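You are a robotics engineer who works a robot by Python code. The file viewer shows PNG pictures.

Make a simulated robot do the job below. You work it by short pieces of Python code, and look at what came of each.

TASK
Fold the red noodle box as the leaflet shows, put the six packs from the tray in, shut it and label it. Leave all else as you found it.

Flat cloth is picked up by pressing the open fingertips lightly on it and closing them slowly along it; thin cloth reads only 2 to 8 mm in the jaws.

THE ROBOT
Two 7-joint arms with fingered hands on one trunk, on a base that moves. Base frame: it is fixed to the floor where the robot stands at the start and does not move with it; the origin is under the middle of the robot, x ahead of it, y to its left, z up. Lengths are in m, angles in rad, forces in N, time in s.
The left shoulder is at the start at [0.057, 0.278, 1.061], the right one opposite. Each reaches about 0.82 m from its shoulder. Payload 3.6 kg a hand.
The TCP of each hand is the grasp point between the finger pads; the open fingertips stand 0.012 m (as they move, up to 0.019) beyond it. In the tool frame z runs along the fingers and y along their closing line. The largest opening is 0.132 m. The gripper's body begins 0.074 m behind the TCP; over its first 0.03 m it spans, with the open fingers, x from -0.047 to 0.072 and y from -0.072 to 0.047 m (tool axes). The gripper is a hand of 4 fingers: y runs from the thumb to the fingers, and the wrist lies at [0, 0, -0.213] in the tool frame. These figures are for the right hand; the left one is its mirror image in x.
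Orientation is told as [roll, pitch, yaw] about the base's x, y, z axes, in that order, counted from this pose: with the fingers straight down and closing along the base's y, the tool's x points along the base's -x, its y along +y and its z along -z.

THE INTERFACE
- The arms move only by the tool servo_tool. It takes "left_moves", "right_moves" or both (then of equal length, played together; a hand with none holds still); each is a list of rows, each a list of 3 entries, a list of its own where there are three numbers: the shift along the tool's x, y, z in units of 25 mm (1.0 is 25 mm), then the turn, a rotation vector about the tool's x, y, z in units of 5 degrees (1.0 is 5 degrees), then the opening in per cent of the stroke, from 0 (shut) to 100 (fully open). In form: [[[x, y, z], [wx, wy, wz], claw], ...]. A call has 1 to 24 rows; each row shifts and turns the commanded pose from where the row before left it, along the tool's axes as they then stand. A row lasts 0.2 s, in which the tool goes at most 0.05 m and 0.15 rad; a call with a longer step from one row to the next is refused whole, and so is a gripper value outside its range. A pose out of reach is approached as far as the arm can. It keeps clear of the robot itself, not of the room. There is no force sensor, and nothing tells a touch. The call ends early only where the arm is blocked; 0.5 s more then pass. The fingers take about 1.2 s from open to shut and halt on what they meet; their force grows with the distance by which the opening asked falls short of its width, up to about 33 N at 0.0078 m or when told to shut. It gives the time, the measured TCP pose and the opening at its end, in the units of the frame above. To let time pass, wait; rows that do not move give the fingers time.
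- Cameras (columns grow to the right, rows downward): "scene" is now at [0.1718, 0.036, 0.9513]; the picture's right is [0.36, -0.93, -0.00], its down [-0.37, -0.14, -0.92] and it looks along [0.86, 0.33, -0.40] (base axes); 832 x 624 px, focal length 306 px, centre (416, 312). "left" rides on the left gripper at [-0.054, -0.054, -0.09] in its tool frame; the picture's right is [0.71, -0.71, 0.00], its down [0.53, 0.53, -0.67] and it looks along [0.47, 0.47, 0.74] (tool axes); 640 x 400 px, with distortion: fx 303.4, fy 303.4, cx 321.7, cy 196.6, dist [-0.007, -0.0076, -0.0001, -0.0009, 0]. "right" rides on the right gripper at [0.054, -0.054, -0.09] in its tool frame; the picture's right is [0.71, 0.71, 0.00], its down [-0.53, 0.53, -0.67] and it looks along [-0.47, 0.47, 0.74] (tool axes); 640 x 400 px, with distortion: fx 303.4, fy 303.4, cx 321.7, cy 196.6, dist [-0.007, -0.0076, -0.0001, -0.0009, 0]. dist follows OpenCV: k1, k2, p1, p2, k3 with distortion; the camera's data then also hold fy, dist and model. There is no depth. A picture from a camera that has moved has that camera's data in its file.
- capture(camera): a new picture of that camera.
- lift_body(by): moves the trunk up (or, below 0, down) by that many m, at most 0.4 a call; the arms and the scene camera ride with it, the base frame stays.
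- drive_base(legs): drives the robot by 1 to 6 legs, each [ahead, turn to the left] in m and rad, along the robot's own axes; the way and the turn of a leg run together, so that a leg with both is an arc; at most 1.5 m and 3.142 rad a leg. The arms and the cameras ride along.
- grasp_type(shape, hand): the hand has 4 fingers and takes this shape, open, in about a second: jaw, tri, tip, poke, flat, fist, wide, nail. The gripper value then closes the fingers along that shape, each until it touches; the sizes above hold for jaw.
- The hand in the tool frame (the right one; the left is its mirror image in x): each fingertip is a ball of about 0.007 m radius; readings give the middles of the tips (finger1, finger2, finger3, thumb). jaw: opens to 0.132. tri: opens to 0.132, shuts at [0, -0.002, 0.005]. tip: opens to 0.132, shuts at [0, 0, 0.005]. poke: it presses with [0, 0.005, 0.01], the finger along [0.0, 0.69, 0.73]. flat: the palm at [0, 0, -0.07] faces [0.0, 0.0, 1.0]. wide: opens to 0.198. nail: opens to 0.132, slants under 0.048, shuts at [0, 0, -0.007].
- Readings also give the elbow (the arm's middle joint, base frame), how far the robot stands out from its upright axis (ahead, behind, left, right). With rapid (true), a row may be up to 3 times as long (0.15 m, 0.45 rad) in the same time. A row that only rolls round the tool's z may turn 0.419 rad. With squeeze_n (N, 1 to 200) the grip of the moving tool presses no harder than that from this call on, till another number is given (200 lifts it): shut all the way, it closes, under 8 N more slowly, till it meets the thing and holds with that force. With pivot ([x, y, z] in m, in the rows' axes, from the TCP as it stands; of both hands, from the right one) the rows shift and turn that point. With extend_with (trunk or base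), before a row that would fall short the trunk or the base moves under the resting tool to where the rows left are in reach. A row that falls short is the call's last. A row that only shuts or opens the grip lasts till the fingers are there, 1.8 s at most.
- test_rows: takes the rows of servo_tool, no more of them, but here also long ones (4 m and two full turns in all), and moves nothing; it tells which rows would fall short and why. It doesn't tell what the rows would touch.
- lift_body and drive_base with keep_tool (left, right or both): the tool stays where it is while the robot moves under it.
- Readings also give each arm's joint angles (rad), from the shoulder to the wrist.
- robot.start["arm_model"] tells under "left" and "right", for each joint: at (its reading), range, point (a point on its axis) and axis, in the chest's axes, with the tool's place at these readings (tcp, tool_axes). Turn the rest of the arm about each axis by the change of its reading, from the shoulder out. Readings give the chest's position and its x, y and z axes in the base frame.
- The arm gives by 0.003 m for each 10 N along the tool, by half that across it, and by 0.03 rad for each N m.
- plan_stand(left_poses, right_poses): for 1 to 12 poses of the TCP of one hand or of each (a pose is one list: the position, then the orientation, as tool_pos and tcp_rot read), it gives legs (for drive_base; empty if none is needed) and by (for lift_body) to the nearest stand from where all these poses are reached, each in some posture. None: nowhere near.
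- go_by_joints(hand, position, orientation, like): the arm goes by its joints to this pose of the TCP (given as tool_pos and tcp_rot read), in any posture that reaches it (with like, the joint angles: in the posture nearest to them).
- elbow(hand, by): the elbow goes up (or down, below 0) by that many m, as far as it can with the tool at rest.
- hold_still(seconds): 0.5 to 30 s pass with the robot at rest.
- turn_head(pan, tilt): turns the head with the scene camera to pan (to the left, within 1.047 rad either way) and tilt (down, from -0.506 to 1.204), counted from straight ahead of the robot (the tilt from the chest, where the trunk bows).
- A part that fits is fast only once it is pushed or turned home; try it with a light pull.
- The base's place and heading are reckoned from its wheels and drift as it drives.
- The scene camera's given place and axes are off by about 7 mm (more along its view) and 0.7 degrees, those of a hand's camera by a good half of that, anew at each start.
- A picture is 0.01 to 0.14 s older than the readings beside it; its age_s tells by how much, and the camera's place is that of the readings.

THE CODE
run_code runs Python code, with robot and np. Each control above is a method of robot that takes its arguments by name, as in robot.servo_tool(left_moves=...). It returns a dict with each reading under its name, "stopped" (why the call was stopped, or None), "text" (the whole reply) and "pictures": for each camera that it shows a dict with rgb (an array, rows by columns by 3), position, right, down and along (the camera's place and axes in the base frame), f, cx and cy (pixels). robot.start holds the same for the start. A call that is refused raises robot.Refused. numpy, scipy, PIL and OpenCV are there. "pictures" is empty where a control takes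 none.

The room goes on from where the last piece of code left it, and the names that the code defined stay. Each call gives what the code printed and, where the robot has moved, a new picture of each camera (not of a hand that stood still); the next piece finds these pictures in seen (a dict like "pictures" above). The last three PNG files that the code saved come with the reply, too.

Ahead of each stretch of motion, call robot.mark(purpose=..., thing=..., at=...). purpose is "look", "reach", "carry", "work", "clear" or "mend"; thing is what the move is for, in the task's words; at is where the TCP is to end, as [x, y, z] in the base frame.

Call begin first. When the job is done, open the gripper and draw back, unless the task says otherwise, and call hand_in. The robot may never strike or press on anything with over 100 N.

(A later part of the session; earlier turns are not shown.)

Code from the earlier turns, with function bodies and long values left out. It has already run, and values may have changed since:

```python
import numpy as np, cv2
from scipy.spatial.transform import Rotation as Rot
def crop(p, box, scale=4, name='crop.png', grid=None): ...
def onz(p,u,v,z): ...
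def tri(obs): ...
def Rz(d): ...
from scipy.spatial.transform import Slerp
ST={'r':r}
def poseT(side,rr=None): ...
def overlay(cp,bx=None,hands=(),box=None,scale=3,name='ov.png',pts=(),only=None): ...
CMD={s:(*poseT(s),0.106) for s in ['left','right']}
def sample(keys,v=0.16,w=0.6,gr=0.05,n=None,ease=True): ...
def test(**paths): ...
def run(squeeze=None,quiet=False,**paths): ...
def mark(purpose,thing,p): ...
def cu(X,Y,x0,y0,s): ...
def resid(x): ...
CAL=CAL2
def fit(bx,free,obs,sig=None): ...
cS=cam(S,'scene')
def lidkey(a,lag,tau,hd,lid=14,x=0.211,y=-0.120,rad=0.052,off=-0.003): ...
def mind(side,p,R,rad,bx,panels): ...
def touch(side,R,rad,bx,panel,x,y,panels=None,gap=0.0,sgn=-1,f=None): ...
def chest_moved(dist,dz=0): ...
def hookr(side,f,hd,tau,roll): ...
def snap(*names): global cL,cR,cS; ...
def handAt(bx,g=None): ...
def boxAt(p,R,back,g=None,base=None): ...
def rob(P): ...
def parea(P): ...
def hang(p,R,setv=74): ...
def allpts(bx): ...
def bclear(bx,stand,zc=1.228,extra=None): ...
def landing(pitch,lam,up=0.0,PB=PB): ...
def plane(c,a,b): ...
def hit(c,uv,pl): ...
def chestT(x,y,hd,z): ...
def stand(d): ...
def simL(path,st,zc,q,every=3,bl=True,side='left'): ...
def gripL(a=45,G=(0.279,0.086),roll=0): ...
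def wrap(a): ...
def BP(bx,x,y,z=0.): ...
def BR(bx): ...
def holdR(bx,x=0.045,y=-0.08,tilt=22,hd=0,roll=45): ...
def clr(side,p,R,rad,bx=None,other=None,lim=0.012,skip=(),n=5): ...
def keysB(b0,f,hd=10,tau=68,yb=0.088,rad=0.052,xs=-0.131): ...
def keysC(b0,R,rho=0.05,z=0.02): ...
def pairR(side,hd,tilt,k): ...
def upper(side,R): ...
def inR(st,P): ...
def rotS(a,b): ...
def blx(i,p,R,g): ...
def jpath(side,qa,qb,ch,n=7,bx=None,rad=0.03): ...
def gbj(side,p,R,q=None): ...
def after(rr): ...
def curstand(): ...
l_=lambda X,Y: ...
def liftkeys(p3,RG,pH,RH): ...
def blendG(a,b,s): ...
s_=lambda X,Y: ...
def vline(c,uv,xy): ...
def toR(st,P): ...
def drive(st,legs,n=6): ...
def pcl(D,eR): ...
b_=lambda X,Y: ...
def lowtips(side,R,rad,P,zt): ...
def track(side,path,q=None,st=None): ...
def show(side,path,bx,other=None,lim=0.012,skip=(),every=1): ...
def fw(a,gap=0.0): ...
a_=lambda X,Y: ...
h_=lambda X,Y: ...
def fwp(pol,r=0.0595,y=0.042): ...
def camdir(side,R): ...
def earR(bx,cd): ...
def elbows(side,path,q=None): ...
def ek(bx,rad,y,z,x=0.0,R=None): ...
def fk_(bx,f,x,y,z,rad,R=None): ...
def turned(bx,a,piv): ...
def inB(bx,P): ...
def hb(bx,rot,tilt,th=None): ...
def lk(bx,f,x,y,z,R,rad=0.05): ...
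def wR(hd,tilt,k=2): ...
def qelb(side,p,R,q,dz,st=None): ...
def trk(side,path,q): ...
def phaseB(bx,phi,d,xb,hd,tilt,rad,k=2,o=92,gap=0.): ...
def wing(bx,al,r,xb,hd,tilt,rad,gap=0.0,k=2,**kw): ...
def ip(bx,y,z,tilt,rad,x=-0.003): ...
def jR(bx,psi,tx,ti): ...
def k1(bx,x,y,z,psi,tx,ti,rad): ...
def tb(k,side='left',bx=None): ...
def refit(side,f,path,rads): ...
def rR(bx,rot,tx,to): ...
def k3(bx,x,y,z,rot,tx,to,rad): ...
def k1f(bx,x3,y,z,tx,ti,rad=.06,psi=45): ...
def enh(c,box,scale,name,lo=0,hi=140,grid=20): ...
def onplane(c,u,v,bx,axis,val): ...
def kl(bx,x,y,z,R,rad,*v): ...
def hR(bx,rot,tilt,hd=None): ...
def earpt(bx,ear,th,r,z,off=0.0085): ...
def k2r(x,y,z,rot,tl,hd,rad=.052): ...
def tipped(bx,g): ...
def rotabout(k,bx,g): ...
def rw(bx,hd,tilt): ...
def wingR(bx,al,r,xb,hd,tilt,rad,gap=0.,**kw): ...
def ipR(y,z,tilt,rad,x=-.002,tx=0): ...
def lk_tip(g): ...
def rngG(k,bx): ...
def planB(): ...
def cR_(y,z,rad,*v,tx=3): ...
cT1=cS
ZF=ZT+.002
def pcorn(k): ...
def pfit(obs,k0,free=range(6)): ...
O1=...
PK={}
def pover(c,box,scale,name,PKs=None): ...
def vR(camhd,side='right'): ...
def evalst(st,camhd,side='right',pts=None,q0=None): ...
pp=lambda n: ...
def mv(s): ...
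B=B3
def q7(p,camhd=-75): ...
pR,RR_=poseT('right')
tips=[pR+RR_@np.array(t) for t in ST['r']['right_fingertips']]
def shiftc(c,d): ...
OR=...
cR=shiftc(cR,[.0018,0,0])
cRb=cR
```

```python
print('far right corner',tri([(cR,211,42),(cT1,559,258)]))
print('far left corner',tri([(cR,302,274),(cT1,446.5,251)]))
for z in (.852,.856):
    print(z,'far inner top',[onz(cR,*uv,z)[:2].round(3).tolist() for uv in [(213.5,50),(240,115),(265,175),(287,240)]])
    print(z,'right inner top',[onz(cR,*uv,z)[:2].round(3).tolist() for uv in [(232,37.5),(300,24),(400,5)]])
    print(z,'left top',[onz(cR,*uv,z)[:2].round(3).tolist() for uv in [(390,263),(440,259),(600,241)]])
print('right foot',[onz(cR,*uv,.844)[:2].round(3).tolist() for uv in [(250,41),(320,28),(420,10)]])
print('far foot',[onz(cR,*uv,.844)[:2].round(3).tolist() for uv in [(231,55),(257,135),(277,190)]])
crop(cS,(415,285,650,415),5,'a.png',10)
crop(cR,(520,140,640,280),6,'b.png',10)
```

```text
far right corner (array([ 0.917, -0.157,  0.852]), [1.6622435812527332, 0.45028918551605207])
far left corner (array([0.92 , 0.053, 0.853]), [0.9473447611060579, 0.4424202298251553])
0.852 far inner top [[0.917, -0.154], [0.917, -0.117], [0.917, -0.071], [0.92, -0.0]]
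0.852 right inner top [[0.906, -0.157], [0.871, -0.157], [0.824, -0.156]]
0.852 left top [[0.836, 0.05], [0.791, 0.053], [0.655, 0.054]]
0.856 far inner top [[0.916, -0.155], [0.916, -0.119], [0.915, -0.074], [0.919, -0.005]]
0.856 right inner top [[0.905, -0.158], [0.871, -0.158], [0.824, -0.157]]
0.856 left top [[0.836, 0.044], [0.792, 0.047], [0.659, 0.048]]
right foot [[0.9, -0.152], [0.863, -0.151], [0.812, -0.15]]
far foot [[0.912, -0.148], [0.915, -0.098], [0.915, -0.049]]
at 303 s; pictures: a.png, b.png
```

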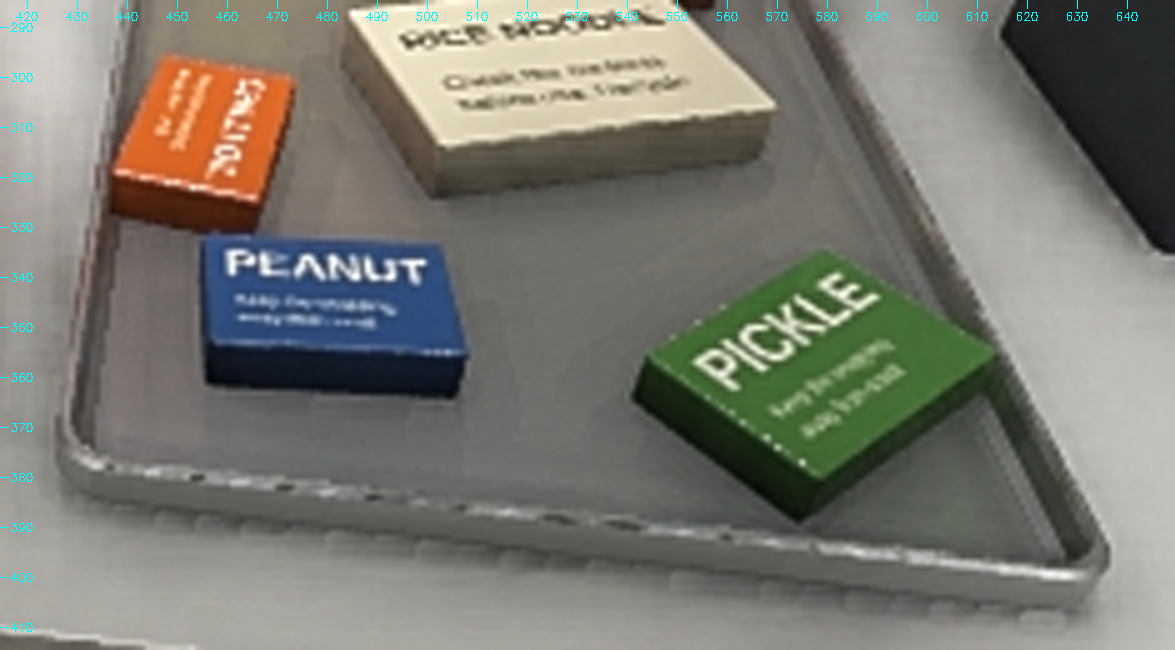

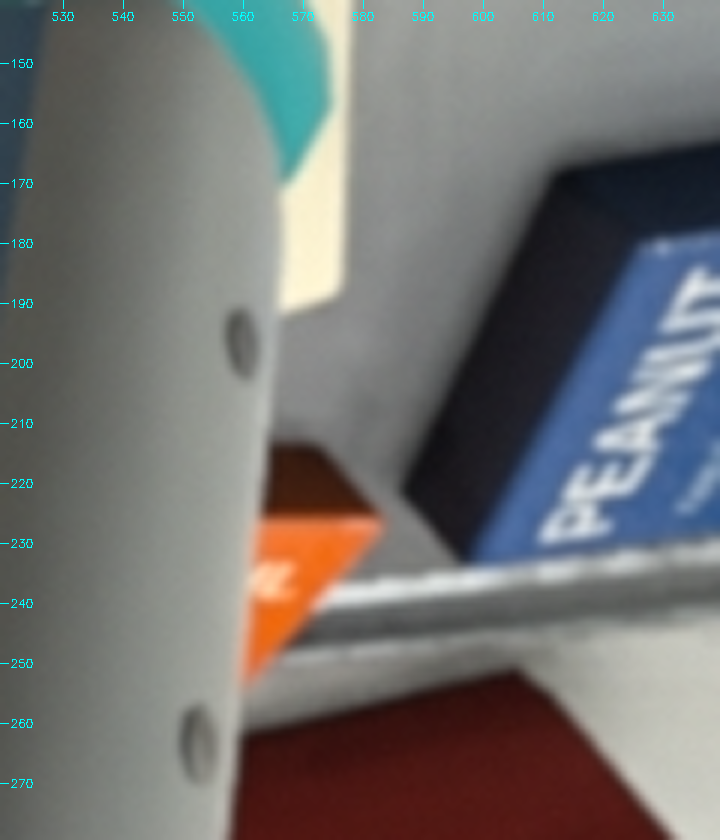

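```python
ZF=.845
for n,o in O1.items():
    k=pfit([(cT1,o)],PK[n]); k[0]-=.002; PK[n]=k
PK['broth'][:3]=[.858,-.1135,-10.7]; PK['wheat'][:3]=[.8715,-.015,-15.2]
for n,(L,W,H) in dict(wheat=(.1,.07,.018),rice=(.1,.07,.018),broth=(.0445,.07,.016),pickle=(.07,.045,.014),chilli=(.04,.06,.014),peanut=(.06,.04,.014)).items(): PK[n][3:6]=L,W,H
RIM=dict(x0=.603,x1=.9155,y0=-.155,y1=.053)
def rectd(P,k):
    c,s=np.cos(np.radians(k[2])),np.sin(np.radians(k[2])); d=P-k[:2]; q=np.abs(np.stack([d[...,0]*c+d[...,1]*s,-d[...,0]*s+d[...,1]*c],-1))-[k[4]/2,k[3]/2]
    return np.linalg.norm(np.maximum(q,0),axis=-1)+np.minimum(q.max(-1),0)
def rimd(P): return np.minimum(np.minimum(P[...,0]-RIM['x0'],RIM['x1']-P[...,0]),np.minimum(P[...,1]-RIM['y0'],RIM['y1']-P[...,1]))
def geval(n,others,dx,dy,phi,ro):
    "dx,dy: hand centre in the pack's axes; phi: first finger's heading in them; arrays"
    k=PK[n]; hw=np.array([k[4]/2,k[3]/2]); an=np.radians(phi[:,None]+np.arange(4)*90); D=np.stack([np.cos(an),np.sin(an)],-1); C=np.stack([dx,dy],-1)[:,None,:]
    t=(np.sign(D+1e-9)*(hw+.007)-C)/np.where(np.abs(D)<1e-6,1e-6*np.sign(D+1e-9),D); ax=t.argmin(-1); rc=t.min(-1); H=C+D*rc[...,None]
    corner=np.where(ax==0,hw[1]-np.abs(H[...,1]),hw[0]-np.abs(H[...,0])).min(1)
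    inc=np.degrees(np.arccos(np.where(ax==0,np.abs(D[...,0]),np.abs(D[...,1])))).max(1)
    E=np.roll(H,-1,1)-H; hull=((E[...,0]*(-H[...,1])-E[...,1]*(-H[...,0]))/np.linalg.norm(E,axis=-1)).min(1)
    Rk=Rz(k[2])[:2,:2]; Po=(C+D*ro[:,None,None])@Rk.T+k[:2]; Pc=H@Rk.T+k[:2]
    own=rectd(Po,k).min(1)-.0085; env=np.minimum(rimd(Po),rimd(Pc)).min(1)-.008
    for m in others: env=np.minimum(env,np.minimum(rectd(Po,PK[m]),rectd(Pc,PK[m])).min(1)-.0085)
    return dict(own=own,env=env,corner=corner,hull=hull,spread=rc.max(1)-rc.min(1),inc=inc,rc=rc,ax=ax)
def gsearch(n,others,top=4,rmax=.075):
    k=PK[n]; g=np.meshgrid(np.arange(-.028,.0281,.002),np.arange(-.028,.0281,.002),np.arange(0,90,3.),np.arange(.036,rmax,.002),indexing='ij'); dx,dy,phi,ro=[a.ravel() for a in g]
    ok=(np.abs(dx)<k[4]/2)&(np.abs(dy)<k[3]/2); dx,dy,phi,ro=dx[ok],dy[ok],phi[ok],ro[ok]
    e=geval(n,others,dx,dy,phi,ro)
    sc=np.minimum.reduce([e['own'],e['env'],e['corner']*.9,e['hull']*.5,np.full(len(dx),.006)])-.06*e['spread']-.0002*np.maximum(e['inc']-46,0)-.01*ro
    seen_=[]
    for i in np.argsort(-sc)[:4000]:
        if any(abs((phi[i]-p+45)%90-45)<10 for p in seen_): continue
        seen_.append(phi[i]); print(' ',n,'d(%.3f,%.3f) phi %.0f ro %.3f'%(dx[i],dy[i],phi[i],ro[i]),{a:round(float(e[a][i])*1000,1) for a in('own','env','corner','hull','spread')},'inc %.0f'%e['inc'][i],e['rc'][i].round(3),e['ax'][i])
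        if len(seen_)>=top: break
order=['broth','pickle','peanut','rice','wheat','chilli']
for i,n in enumerate(order): gsearch(n,order[i+1:],3)
```

```text
[  0.875  -0.016 -15.159   0.099   0.068   0.018] rms 0.24
[  0.863  -0.115 -11.032   0.044   0.07    0.015] rms 0.22
[ 0.761 -0.066 17.502  0.1    0.07   0.017] rms 0.36
[  0.723   0.033 -10.673   0.039   0.059   0.013] rms 0.13
[0.655 0.003 2.352 0.059 0.038 0.014] rms 0.18
[ 0.649 -0.11  40.238  0.07   0.044  0.013] rms 0.48
  broth d(-0.020,-0.000) phi 45 ro 0.044 {'own': 0.4, 'env': 0.9, 'corner': 0.2, 'hull': 9.2, 'spread': 10.3} inc 45 [0.041 0.031 0.031 0.041] [1 0 0 1]
  broth d(0.010,0.008) phi 57 ro 0.050 {'own': 3.2, 'env': 2.0, 'corner': 9.5, 'hull': 18.3, 'spread': 19.1} inc 57 [0.025 0.039 0.044 0.038] [1 1 1 0]
  broth d(-0.014,0.006) phi 33 ro 0.044 {'own': -0.8, 'env': 0.3, 'corner': 5.9, 'hull': 15.0, 'spread': 15.0} inc 57 [0.043 0.028 0.033 0.042] [1 1 0 1]
  pickle d(0.008,-0.000) phi 6 ro 0.050 {'own': 6.2, 'env': 6.0, 'corner': 10.1, 'hull': 21.6, 'spread': 20.6} inc 6 [0.022 0.042 0.038 0.042] [0 1 0 1]
  pickle d(0.012,-0.000) phi 84 ro 0.048 {'own': 4.2, 'env': 5.0, 'corner': 6.1, 'hull': 20.3, 'spread': 24.6} inc 6 [0.042 0.042 0.042 0.018] [1 0 1 0]
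  pickle d(0.008,-0.000) phi 18 ro 0.048 {'own': 2.2, 'env': 1.3, 'corner': 0.9, 'hull': 22.1, 'spread': 21.6} inc 18 [0.023 0.044 0.039 0.044] [0 1 0 1]
  peanut d(-0.000,-0.000) phi 0 ro 0.040 {'own': 1.5, 'env': 2.3, 'corner': 20.0, 'hull': 21.8, 'spread': 10.0} inc 0 [0.027 0.037 0.027 0.037] [0 1 0 1]
  peanut d(-0.000,-0.000) phi 72 ro 0.042 {'own': 1.4, 'env': 1.8, 'corner': 8.0, 'hull': 22.9, 'spread': 10.5} inc 18 [0.039 0.028 0.039 0.028] [1 0 1 0]
  peanut d(-0.000,0.002) phi 45 ro 0.042 {'own': 1.2, 'env': 0.4, 'corner': 1.0, 'hull': 25.0, 'spread': 0.0} inc 45 [0.038 0.038 0.038 0.038] [0 0 0 0]
  rice d(-0.000,-0.000) phi 45 ro 0.070 {'own': 6.0, 'env': 19.3, 'corner': 8.0, 'hull': 42.0, 'spread': 0.0} inc 45 [0.059 0.059 0.059 0.059] [0 0 0 0]
  rice d(-0.000,-0.000) phi 15 ro 0.068 {'own': 7.2, 'env': 6.0, 'corner': 19.7, 'hull': 35.0, 'spread': 15.5} inc 15 [0.043 0.059 0.043 0.059] [0 1 0 1]
  rice d(-0.000,-0.000) phi 66 ro 0.072 {'own': 7.3, 'env': 8.9, 'corner': 9.6, 'hull': 37.0, 'spread': 16.4} inc 24 [0.062 0.046 0.062 0.046] [1 0 1 0]
  wheat d(-0.016,-0.000) phi 72 ro 0.062 {'own': -0.5, 'env': -0.4, 'corner': 0.5, 'hull': 28.6, 'spread': 33.6} inc 18 [0.06  0.027 0.06  0.061] [1 0 1 0]
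  wheat d(-0.018,-0.004) phi 60 ro 0.074 {'own': 1.6, 'env': 1.9, 'corner': 4.4, 'hull': 31.0, 'spread': 42.7} inc 60 [0.07  0.028 0.048 0.069] [1 0 0 0]
  wheat d(-0.020,-0.004) phi 84 ro 0.062 {'own': -1.8, 'env': -1.8, 'corner': 9.4, 'hull': 25.7, 'spread': 40.2} inc 6 [0.061 0.022 0.053 0.062] [1 0 1 0]
  chilli d(0.008,-0.012) phi 63 ro 0.042 {'own': -9.1, 'env': -9.2, 'corner': -6.8, 'hull': 18.7, 'spread': 33.7} inc 27 [0.044 0.051 0.017 0.033] [1 0 1 0]
  chilli d(0.002,-0.018) phi 51 ro 0.046 {'own': -7.6, 'env': -8.1, 'corner': -5.2, 'hull': 19.2, 'spread': 44.0} inc 51 [0.056 0.05  0.012 0.014] [0 0 1 1]
  chilli d(0.014,-0.018) phi 75 ro 0.046 {'own': -8.1, 'env': -9.6, 'corner': -4.2, 'hull': 12.6, 'spread': 43.5} inc 15 [0.047 0.053 0.009 0.024] [1 0 1 0]
at 303 s; pictures: none, as the robot has not moved
```

```python
def gfine(n,others,x0):
    g=np.meshgrid(*[x0[i]+np.linspace(-1,1,13)*s for i,s in enumerate((.004,.004,6,.004))],indexing='ij'); dx,dy,phi,ro=[a.ravel() for a in g]
    e=geval(n,others,dx,dy,phi,ro); sc=np.minimum.reduce([e['own'],e['env'],e['corner']*.7,np.full(len(dx),.006)])-.03*e['spread']-.01*ro; i=sc.argmax()
    print(n,'d(%.4f,%.4f) phi %.0f ro %.4f'%(dx[i],dy[i],phi[i],ro[i]),{a:round(float(e[a][i])*1000,1) for a in('own','env','corner','hull','spread')},e['rc'][i].round(3),e['ax'][i]); return dx[i],dy[i],phi[i],ro[i]
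def gpose(n,G,ztip,camnear,*v):
    k=PK[n]; c=k[:2]+Rz(k[2])[:2,:2]@G[:2]; hd=k[2]+G[2]+45; hd=camnear+(hd-camnear+45)%90-45
    return (np.array([c[0],c[1],ztip+.005]),vR(hd),float(G[3]),*v)
G=gfine('broth',order[1:],(.010,.008,57,.050))
kg=gpose('broth',G,.853,-95)
pr=sample([CMD['right'],gpose('broth',G,.882,-95,.1),(*kg,.05)],gr=.02); print([round(k[2],4) for k in pr])
pr=[(k[0],k[1],kg[2]) for k in pr]
mark('reach','broth pack',kg[0])
run(right=pr); snap('right','scene')
pover(cR,(0,0,640,400),2,'a.png'); print(ST['r']['right_fingertips'])
```

```text
broth d(0.0100,0.0067) phi 56 ro 0.0493 {'own': 3.5, 'env': 3.0, 'corner': 7.3, 'hull': 18.6, 'spread': 16.1} [0.027 0.04  0.043 0.039] [1 1 1 0]
[np.float64(0.0467), np.float64(0.048), np.float64(0.0493), np.float64(0.0493), np.float64(0.0493), np.float64(0.0493), np.float64(0.0493)]
right p [ 0.87  -0.109  0.858] dev mm [ 0.8 -0.6  0.4] rot dev deg [ 0.04  0.04 -0.18] open 0.0834 elbow [ 0.72  -0.264  1.264] q [ 1.44  1.1  -2.1   1.36 -1.18  0.8   1.71]
[[0.0496, 0.0003, 0.0047], [0.0003, 0.0495, 0.0048], [-0.0492, 0.0, 0.0051], [-0.0001, -0.048, 0.0048]]
at 305 s; pictures: scene, right, a.png
```

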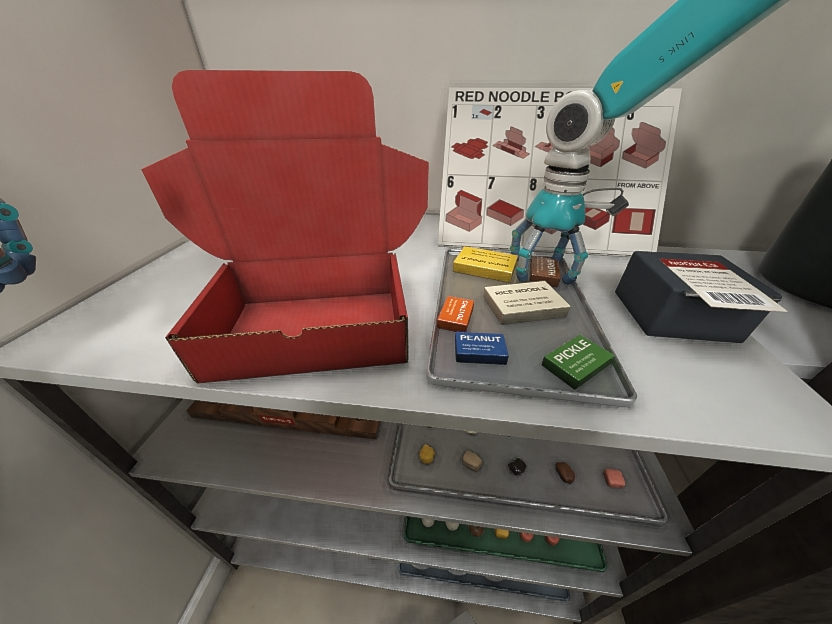

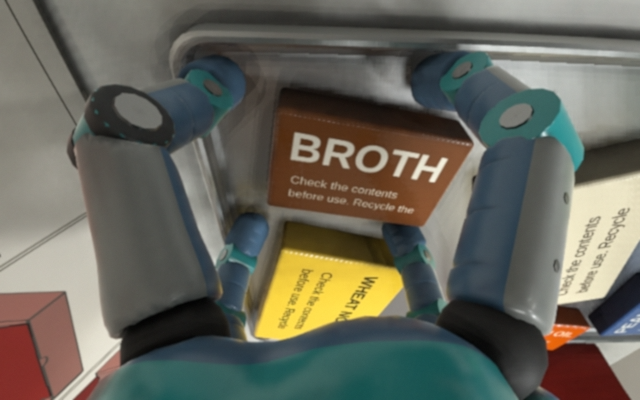

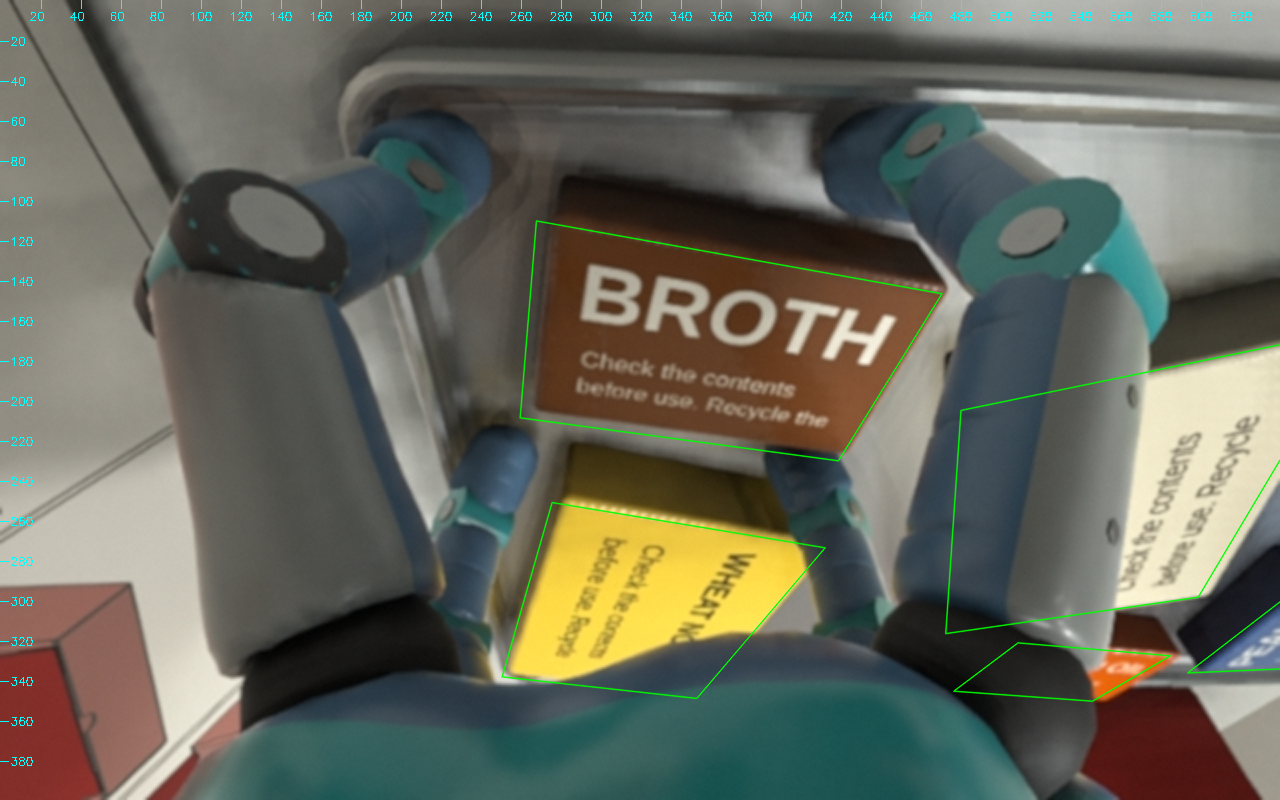

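```python
crop(cR,(230,70,490,260),5,'a.png',10)
o2=dict(FR=(276.5,110.5),NR=(471,145),NL=(419,227),FL=(267.5,205),FRb=(281,87),NRb=(457,120.5))
k=pfit([(cRb,OR['broth']),(cR,o2)],list(PK['broth'])+[.843],range(7))
pR,RR_=poseT('right')
for t in ST['r']['right_fingertips']:
    P=pR+RR_@t; print(P.round(4),(Rz(-k[2])@(P-[k[0],k[1],0]))[:2].round(4))
print((Rz(-k[2])@(pR-[k[0],k[1],0]))[:2].round(4))
```

```text
[  0.857  -0.114 -10.686   0.044   0.068   0.016   0.844] rms 1.61
[ 0.835 -0.144  0.854] [-0.016 -0.034]
[ 0.835 -0.075  0.854] [-0.029  0.035]
[ 0.905 -0.074  0.853] [0.04  0.048]
[ 0.904 -0.143  0.854] [ 0.052 -0.02 ]
[0.012 0.007]
at 305 s; pictures: a.png
```

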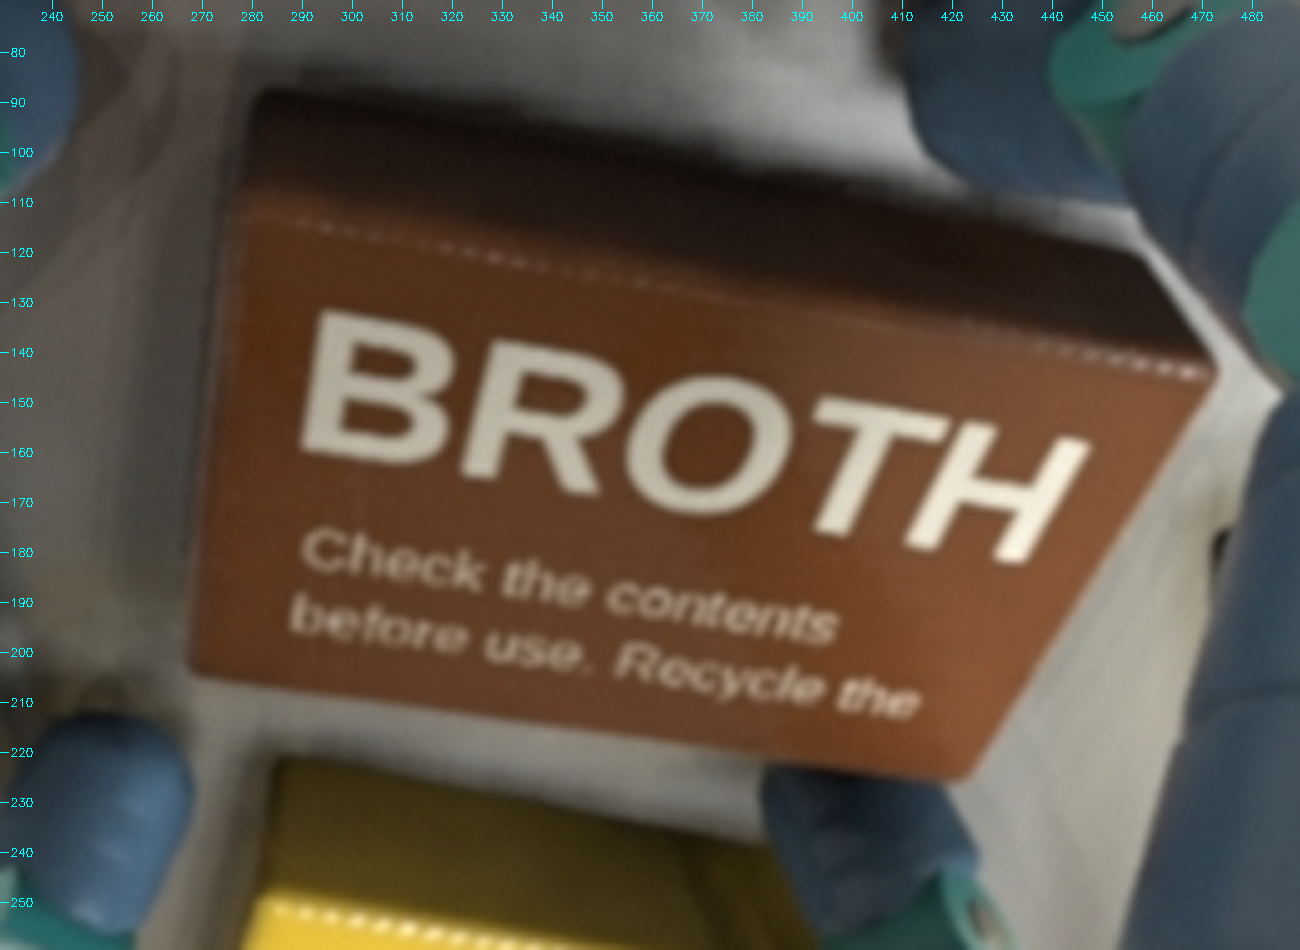

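```python
k=CMD['right']
run(right=[(k[0],k[1],.007)],squeeze=10); print(ST['r']['right_fingertips'])
snap('right'); crop(cR,(0,0,640,400),2,'a.png',20)
```

```text
right p [ 0.87  -0.109  0.859] dev mm [ 0.6 -0.5  0.7] rot dev deg [ 0.04  0.04 -0.18] open 0.0605 elbow [ 0.72  -0.264  1.264] q [ 1.44  1.1  -2.1   1.37 -1.18  0.8   1.71]
[[0.043, 0.0003, 0.0054], [-0.0001, 0.0415, 0.0045], [-0.0294, 0.0008, 0.0058], [0.0005, -0.0371, 0.0053]]
at 307 s; pictures: scene, right, a.png
```

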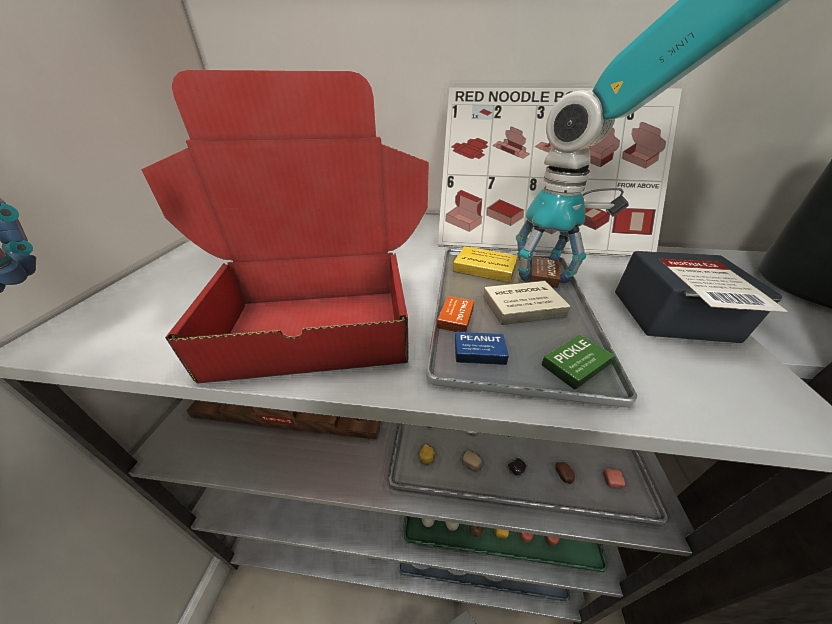

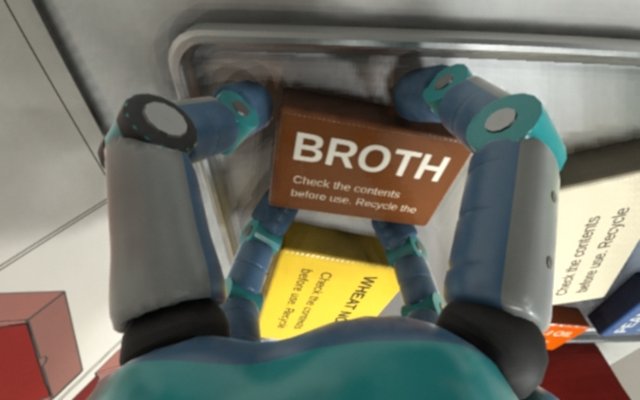

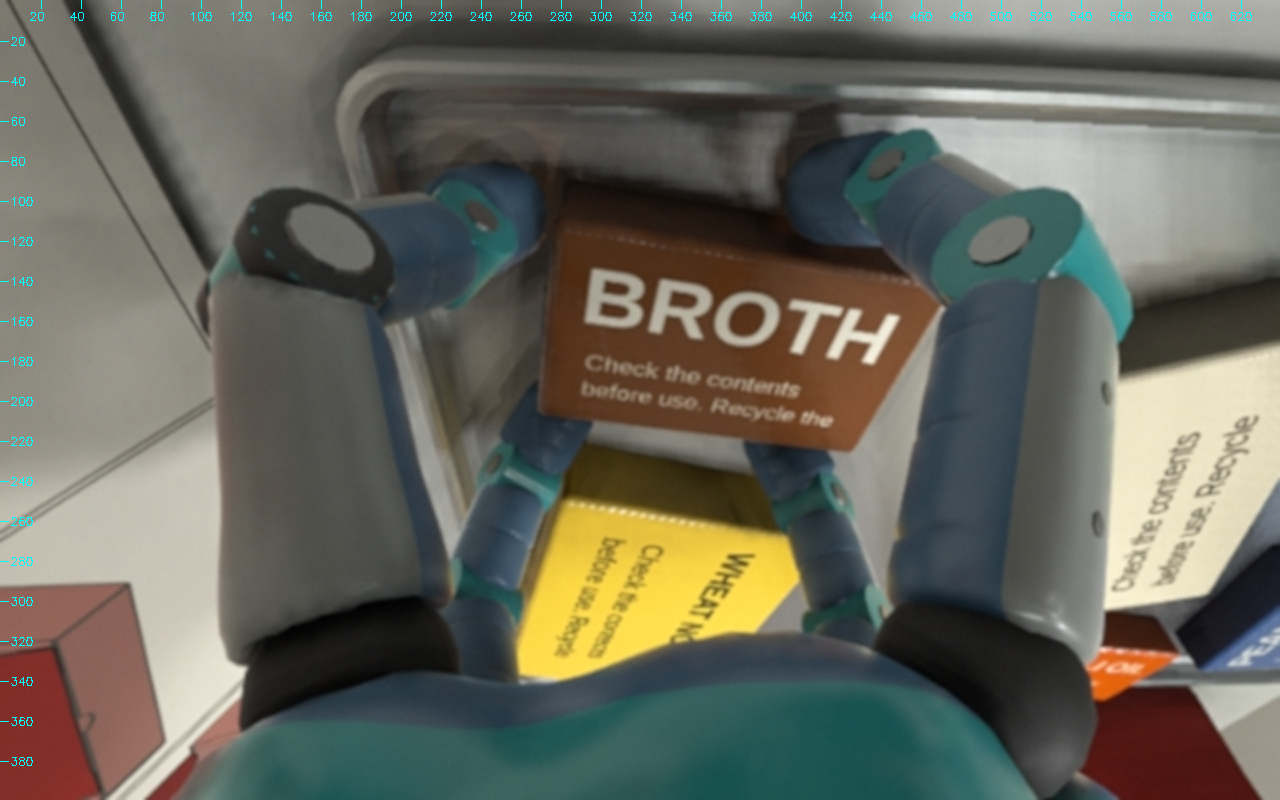

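```python
obs=[(cS,{'bFL':(197,382),'fTL':(168,339),'bFR':(406.5,361.5),'fTR':(405,317.5),'VL':(232,262),'V':(387.5,252),'lTL':(183.5,140),'lTR':(381,136.5)})]
Bf=fit(B,['x','y','yaw','lid'],obs); B=Bf
overlay(cS,B,box=(130,50,450,400),scale=3,name='b.png')
def hold(n,k=None):
    "pack pose in the tool frame"
    k=PK[n] if k is None else k; p,R=poseT('right'); return R.T@(np.array([k[0],k[1],k[6] if len(k)>6 else ZF])-p),R.T@Rz(k[2])
def placepose(H,x,y,zb,ang,rad,*v):
    R=Rz(B['yaw']+ang)@H[1].T; hd=R@np.array([1,-1,0]); R=vR(np.degrees(np.arctan2(hd[1],hd[0])))
    P=BP(B,x,y,0); P[2]=zb; return (P-R@H[0],R,rad,*v)
kk=np.array([.8565,-.1135,-10.7,.045,.07,.016,.8432]); H=hold('broth',kk)
kp=placepose(H,.0,-.055,.843,0,.007)
k0=CMD['right']
def carry(kp,via=(.745,.02),zc=.947,v=.2):
    k0=CMD['right']; Rm=Slerp([0,1],Rot.from_matrix([k0[1],kp[1]])); zc=max(zc,kp[0][2]+.03)
    return sample([k0,(k0[0]+[0,0,.03],k0[1],.007,.1),(np.array([*via,zc+.005]),Rm(.6).as_matrix(),.007,v),(np.array([*(kp[0][:2]+[0,-.02]),zc]),kp[1],.007,v),(np.array([*kp[0][:2],kp[0][2]+.035]),kp[1],.007,.14),(*kp,.06)],w=.65)
pr=carry(kp); print(len(pr)); show('right',[(a,b,.05) for a,b,c in pr[2:]],B,lim=.012,skip=('packs','table','base','tray')); track('right',pr)
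```

```text
{'x': 0.6748, 'y': 0.2232, 'yaw': 15.1811, 'back': 86.5, 'lid': 4.0706, 'front': 86.5, 'ebL': 90, 'efL': 90, 'oL': 90, 'sL': 82, 'iL': 97, 'ebR': 90, 'efR': 90, 'oR': 87.8773, 'sR': 82, 'iR': 97} res [ 1.9  1.   1.4 -0.2 -0.7  0.3 -0.6  1.  -0.2 -0.4 -0.1  0.1  0.1  0.4 -1.2  0.3]
17
  9 [0.699 0.171 0.931] thp/lid:10
  10 [0.699 0.179 0.9  ] thp/lid:8 f1t/iR:9 f1t/sR:9 tht/back:11 f1t/efR:12
  11 [0.699 0.18  0.883] thp/lid:8 f1m/iR:8 f1m/sR:8 f1m/efR:10 thm/back:10
  12 [0.699 0.18  0.869] f1p/iR:6 f1p/sR:6 thp/lid:8 thp/back:8 f1p/efR:8
  13 [0.699 0.18  0.861] f1p/iR:6 f1p/efR:7 thp/back:7 f1p/sR:8 thp/lid:10
  14 [0.699 0.18  0.859] f1p/iR:6 f1p/efR:7 thp/back:7 f1p/sR:10 thp/lid:11
right rows 17 elbow y -0.276..-0.055 z min 1.24 margin 0.43 (joint 3 row 4) err 0.0001 q end [ 1.57  0.42 -1.98  1.25 -1.27  0.91  1.94] max dq 0.12
at 307 s; pictures: b.png
```

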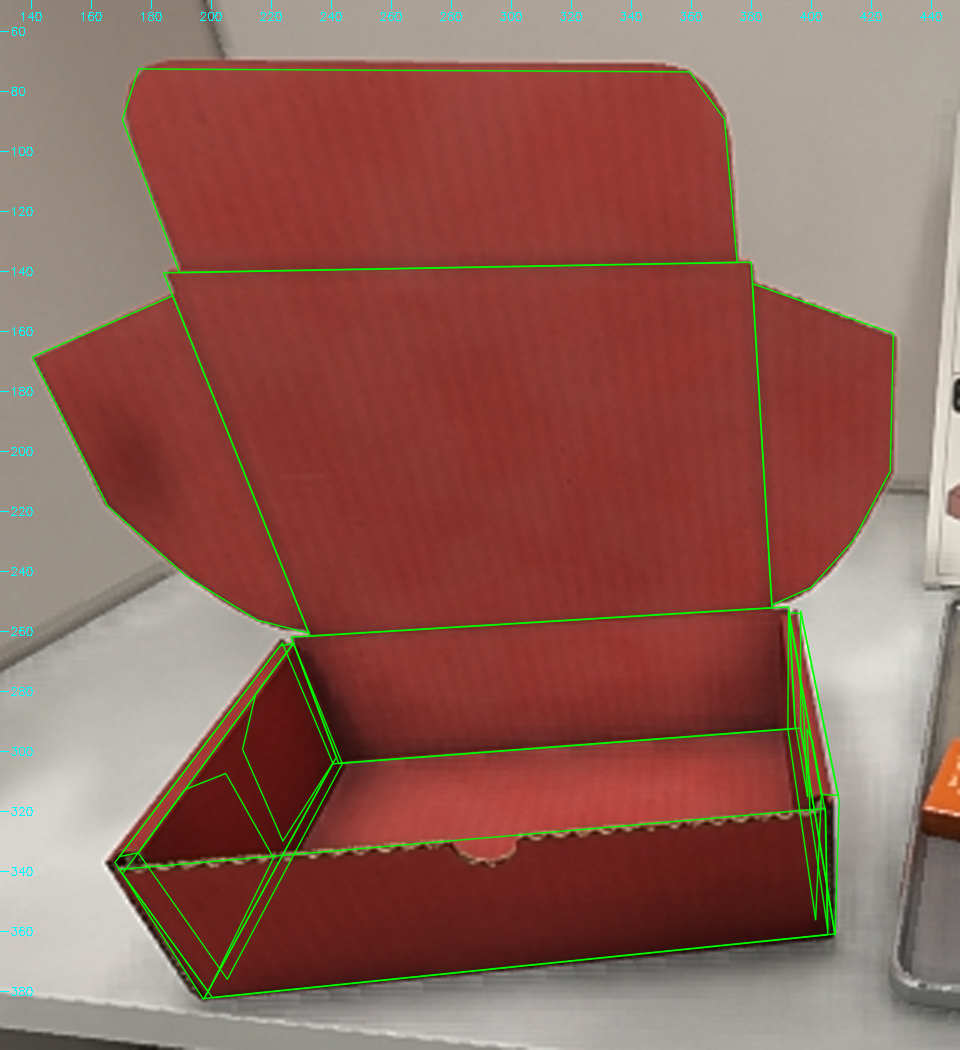

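```python
mark('carry','broth pack',kp[0])
run(right=pr); print(ST['r']['right_fingertips'])
snap('right','scene')
overlay(cR,B,scale=2,name='a.png',only=['base','iR','front','back'])
```

```text
right p [0.702 0.178 0.859] dev mm [ 2.4 -1.2  0.3] rot dev deg [-0.04 -0.11  0.19] open 0.0536 elbow [ 0.682 -0.055  1.24 ] q [ 1.57  0.42 -1.97  1.25 -1.28  0.92  1.94]
[[0.0407, -0.0002, 0.0049], [0.0001, 0.0345, 0.0039], [-0.0218, -0.0003, 0.0036], [-0.0006, -0.0305, 0.0033]]
at 311 s; pictures: scene, right, a.png
```

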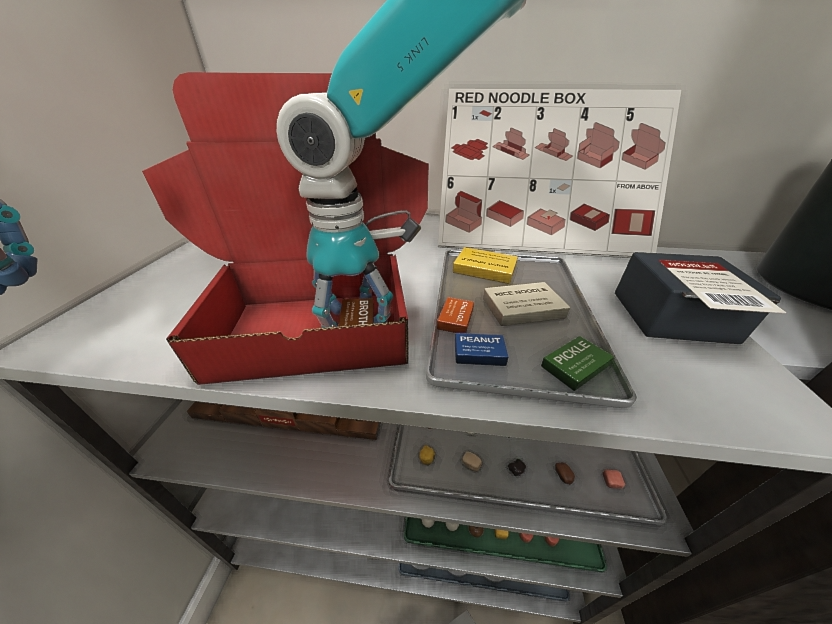

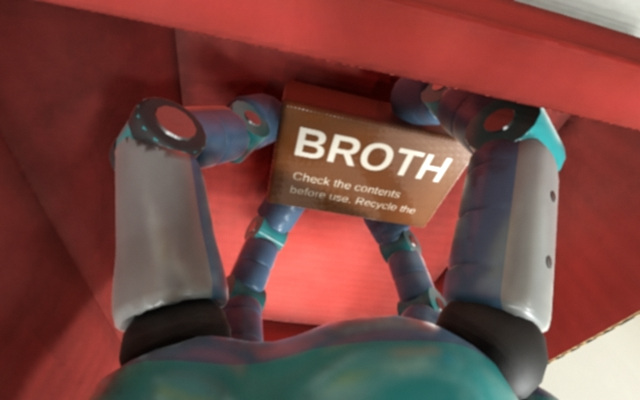

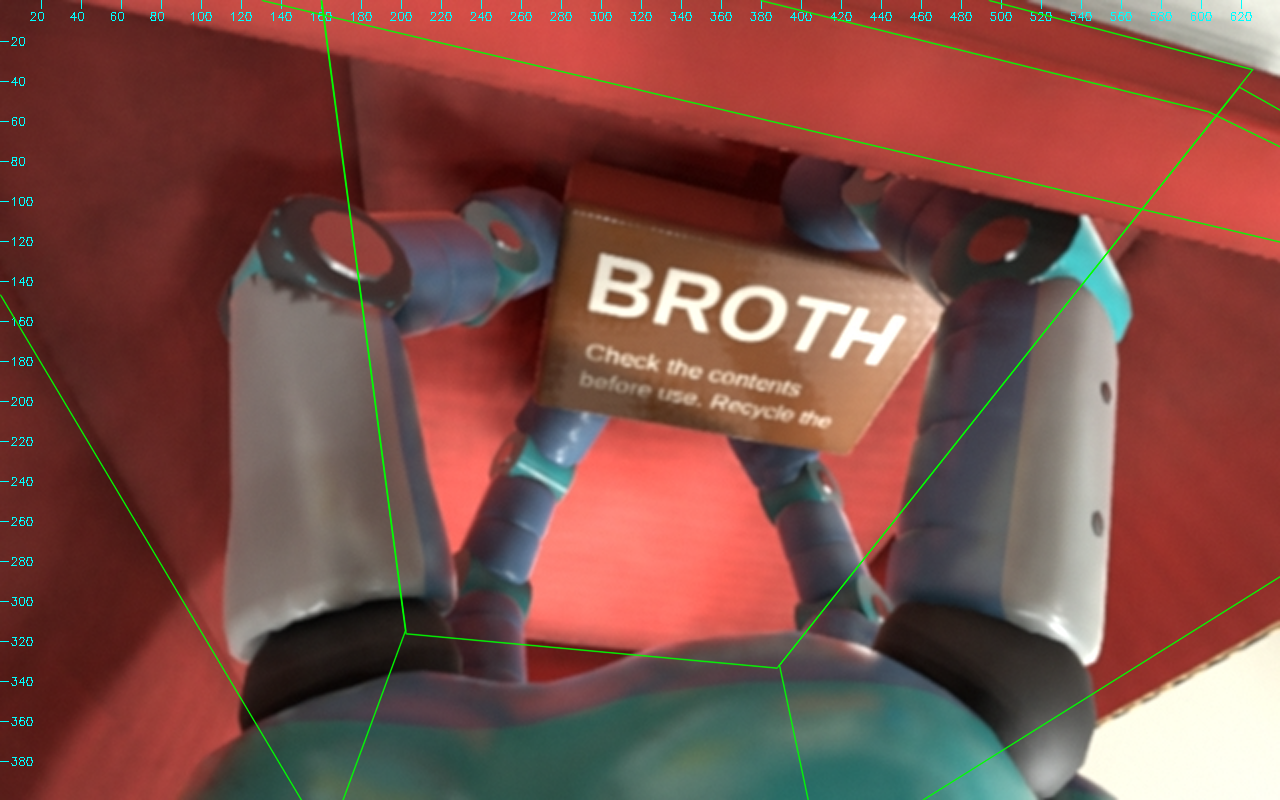

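```python
ZF=.8435
def leave(kh,ro,via=(.70,.06),zc=.945,v=.2):
    k0=CMD['right']; Rm=Slerp([0,1],Rot.from_matrix([k0[1],kh[1]])); zc=max(zc,k0[0][2]+.05)
    return [(k0[0],k0[1],ro)]+sample([(k0[0],k0[1],ro),(k0[0]+[0,0,.03],k0[1],ro,.12),(np.array([*(k0[0][:2]+[-.003,-.012]),zc]),k0[1],ro,v),(np.array([*via,zc+.003]),Rm(.5).as_matrix(),(ro+kh[2])/2,v),(*kh[:3],v)],w=.65)
def steps(path,first):
    "keep the opening at its first value, then change it in one go"
    return [(p,R,path[0][2] if i<first else path[-1][2]) for i,(p,R,g) in enumerate(path)]
PK['pickle'][:2]+=[-.001,.001]
G=gfine('pickle',order[2:],(.008,0,6,.050))
kh=gpose('pickle',G,.905,0)
pr=steps(leave(kh,.05),5); print(len(pr)); show('right',pr[1:],B,lim=.008,skip=('packs','table','base','tray')); track('right',pr); print(test(right=pr))
```

```text
pickle d(0.0087,0.0000) phi 5 ro 0.0500 {'own': 6.3, 'env': 6.3, 'corner': 10.2, 'hull': 21.5, 'spread': 21.2} [0.021 0.042 0.038 0.042] [0 1 0 1]
14
  0 [0.699 0.18  0.868] f1p/iR:6 f1p/sR:6 f1p/efR:8 thp/back:8
  1 [0.699 0.18  0.892] thp/lid:8
right rows 14 elbow y -0.303..-0.055 z min 1.24 margin 0.20 (joint 4 row 13) err 0.0001 q end [ 1.67  1.27 -2.23  2.31 -1.89  0.82  1.17] max dq 0.13
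every row is in reach
right fingertips at the last pose, as now bent (base frame): [[0.636, -0.282, 0.905], [0.586, -0.265, 0.906], [0.603, -0.229, 0.906], [0.64, -0.231, 0.906]]
at 311 s; pictures: scene
```

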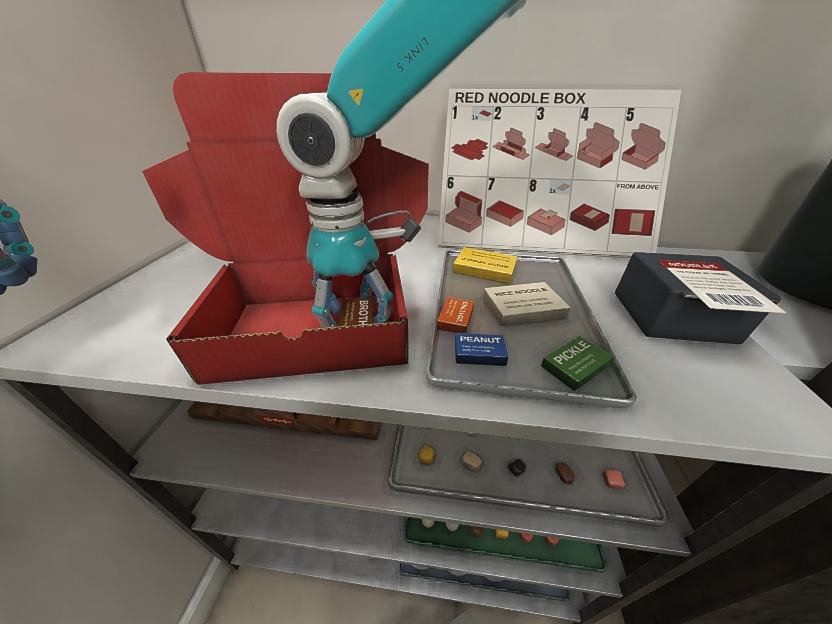

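```python
mark('clear','broth pack',pr[0][0]); run(right=pr[:1],quiet=True); print(ST['r']['right_fingertips'])
mark('reach','pickle pack',kh[0]); run(right=pr[1:])
snap('right','scene')
pover(cR,(0,0,640,400),2,'a.png',{n:PK[n] for n in order[1:]})
```

```text
[[0.0493, -0.0006, 0.005], [0.0001, 0.0498, 0.0052], [-0.049, 0.0006, 0.0059], [-0.0004, -0.0491, 0.0056]]
right p [ 0.653 -0.105  0.91 ] dev mm [ 0.3 -1.3  0.1] rot dev deg [ 0.16 -0.24 -0.11] open 0.0857 elbow [ 0.702 -0.311  1.321] q [ 1.64  1.3  -2.19  2.32 -1.89  0.84  1.15]
at 316 s; pictures: scene, right, a.png
```

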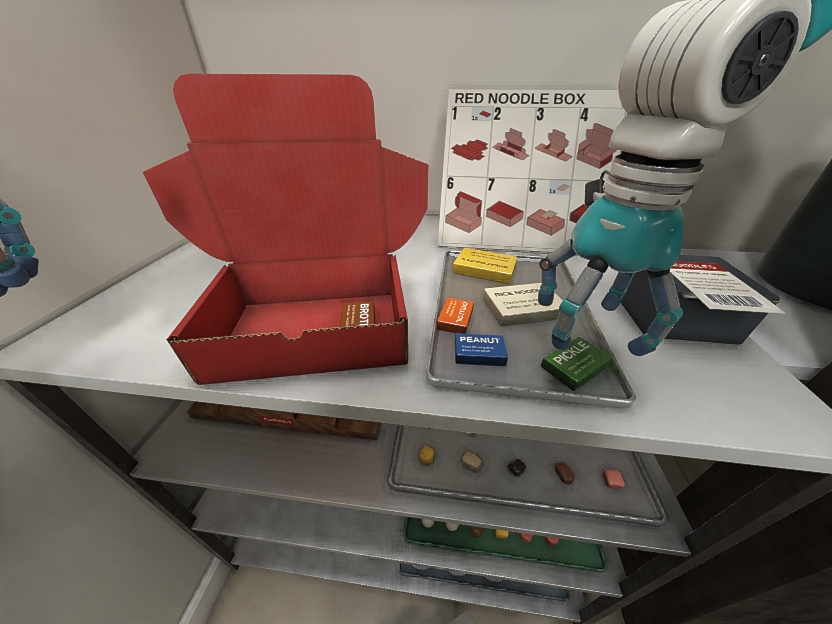

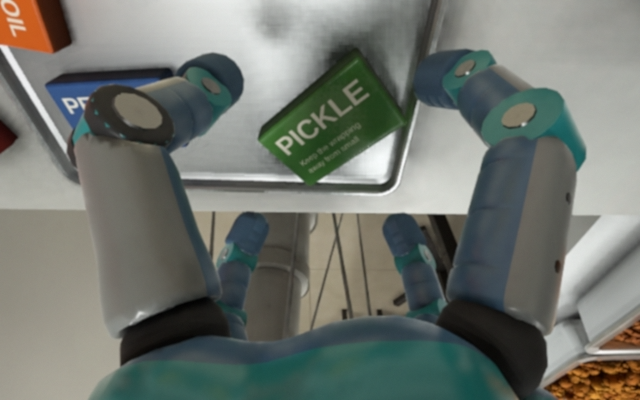

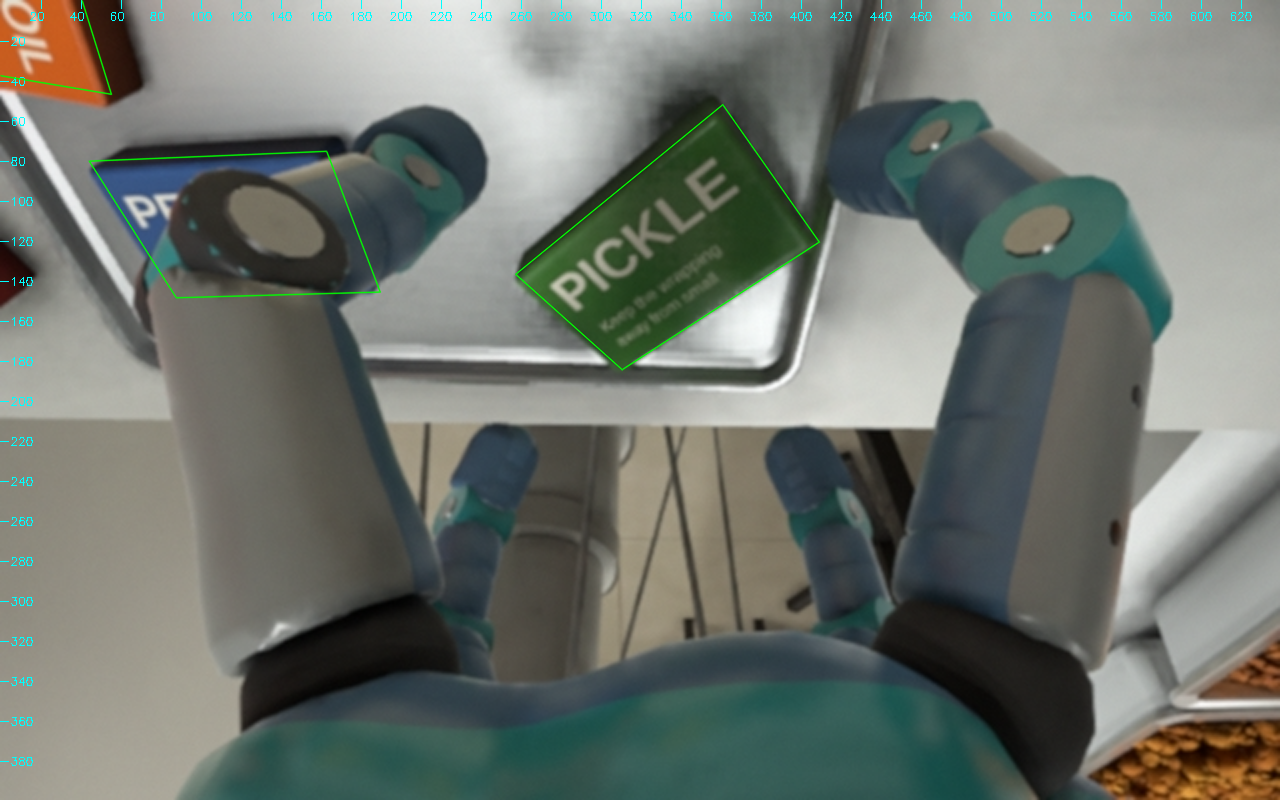

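```python
PK['pickle']=pfit([(cR,dict(FL=(257.5,136.5),FR=(359.5,56.5),NR=(406,121),NL=(311,184.5)))],PK['pickle'],range(3))
kg=gpose('pickle',G,.8515,0)
def descend(kg): return sample([CMD['right'],(kg[0]+[0,0,.025],kg[1],kg[2],.1),(*kg[:3],.06)],gr=1)
def grip(): 
    k=CMD['right']; run(right=[(k[0],k[1],.007)],squeeze=10); print(ST['r']['right_fingertips'])
mark('reach','pickle pack',kg[0])
run(right=[(a,b,CMD['right'][2]) for a,b,c in descend(kg)]); grip()
snap('right'); pover(cR,(0,0,640,400),2,'a.png',{'p':PK['pickle']})
```

```text
[ 0.645 -0.109 40.202  0.07   0.045  0.014] rms 1.40
right p [ 0.654 -0.102  0.858] dev mm [2.6 1.  1.2] rot dev deg [ 0.12 -0.2  -0.24] open 0.0858 elbow [ 0.713 -0.294  1.283] q [ 1.48  1.2  -2.17  2.22 -2.03  0.79  1.24]
right p [ 0.654 -0.102  0.858] dev mm [2.7 1.  1. ] rot dev deg [ 0.12 -0.2  -0.24] open 0.0454 elbow [ 0.716 -0.293  1.281] q [ 1.48  1.2  -2.17  2.22 -2.03  0.79  1.24]
[[0.0381, 0.0003, 0.0051], [0.0009, 0.0349, 0.0042], [-0.0415, -0.0003, 0.0053], [-0.0006, -0.0186, 0.0039]]
at 320 s; pictures: scene, right, a.png
```

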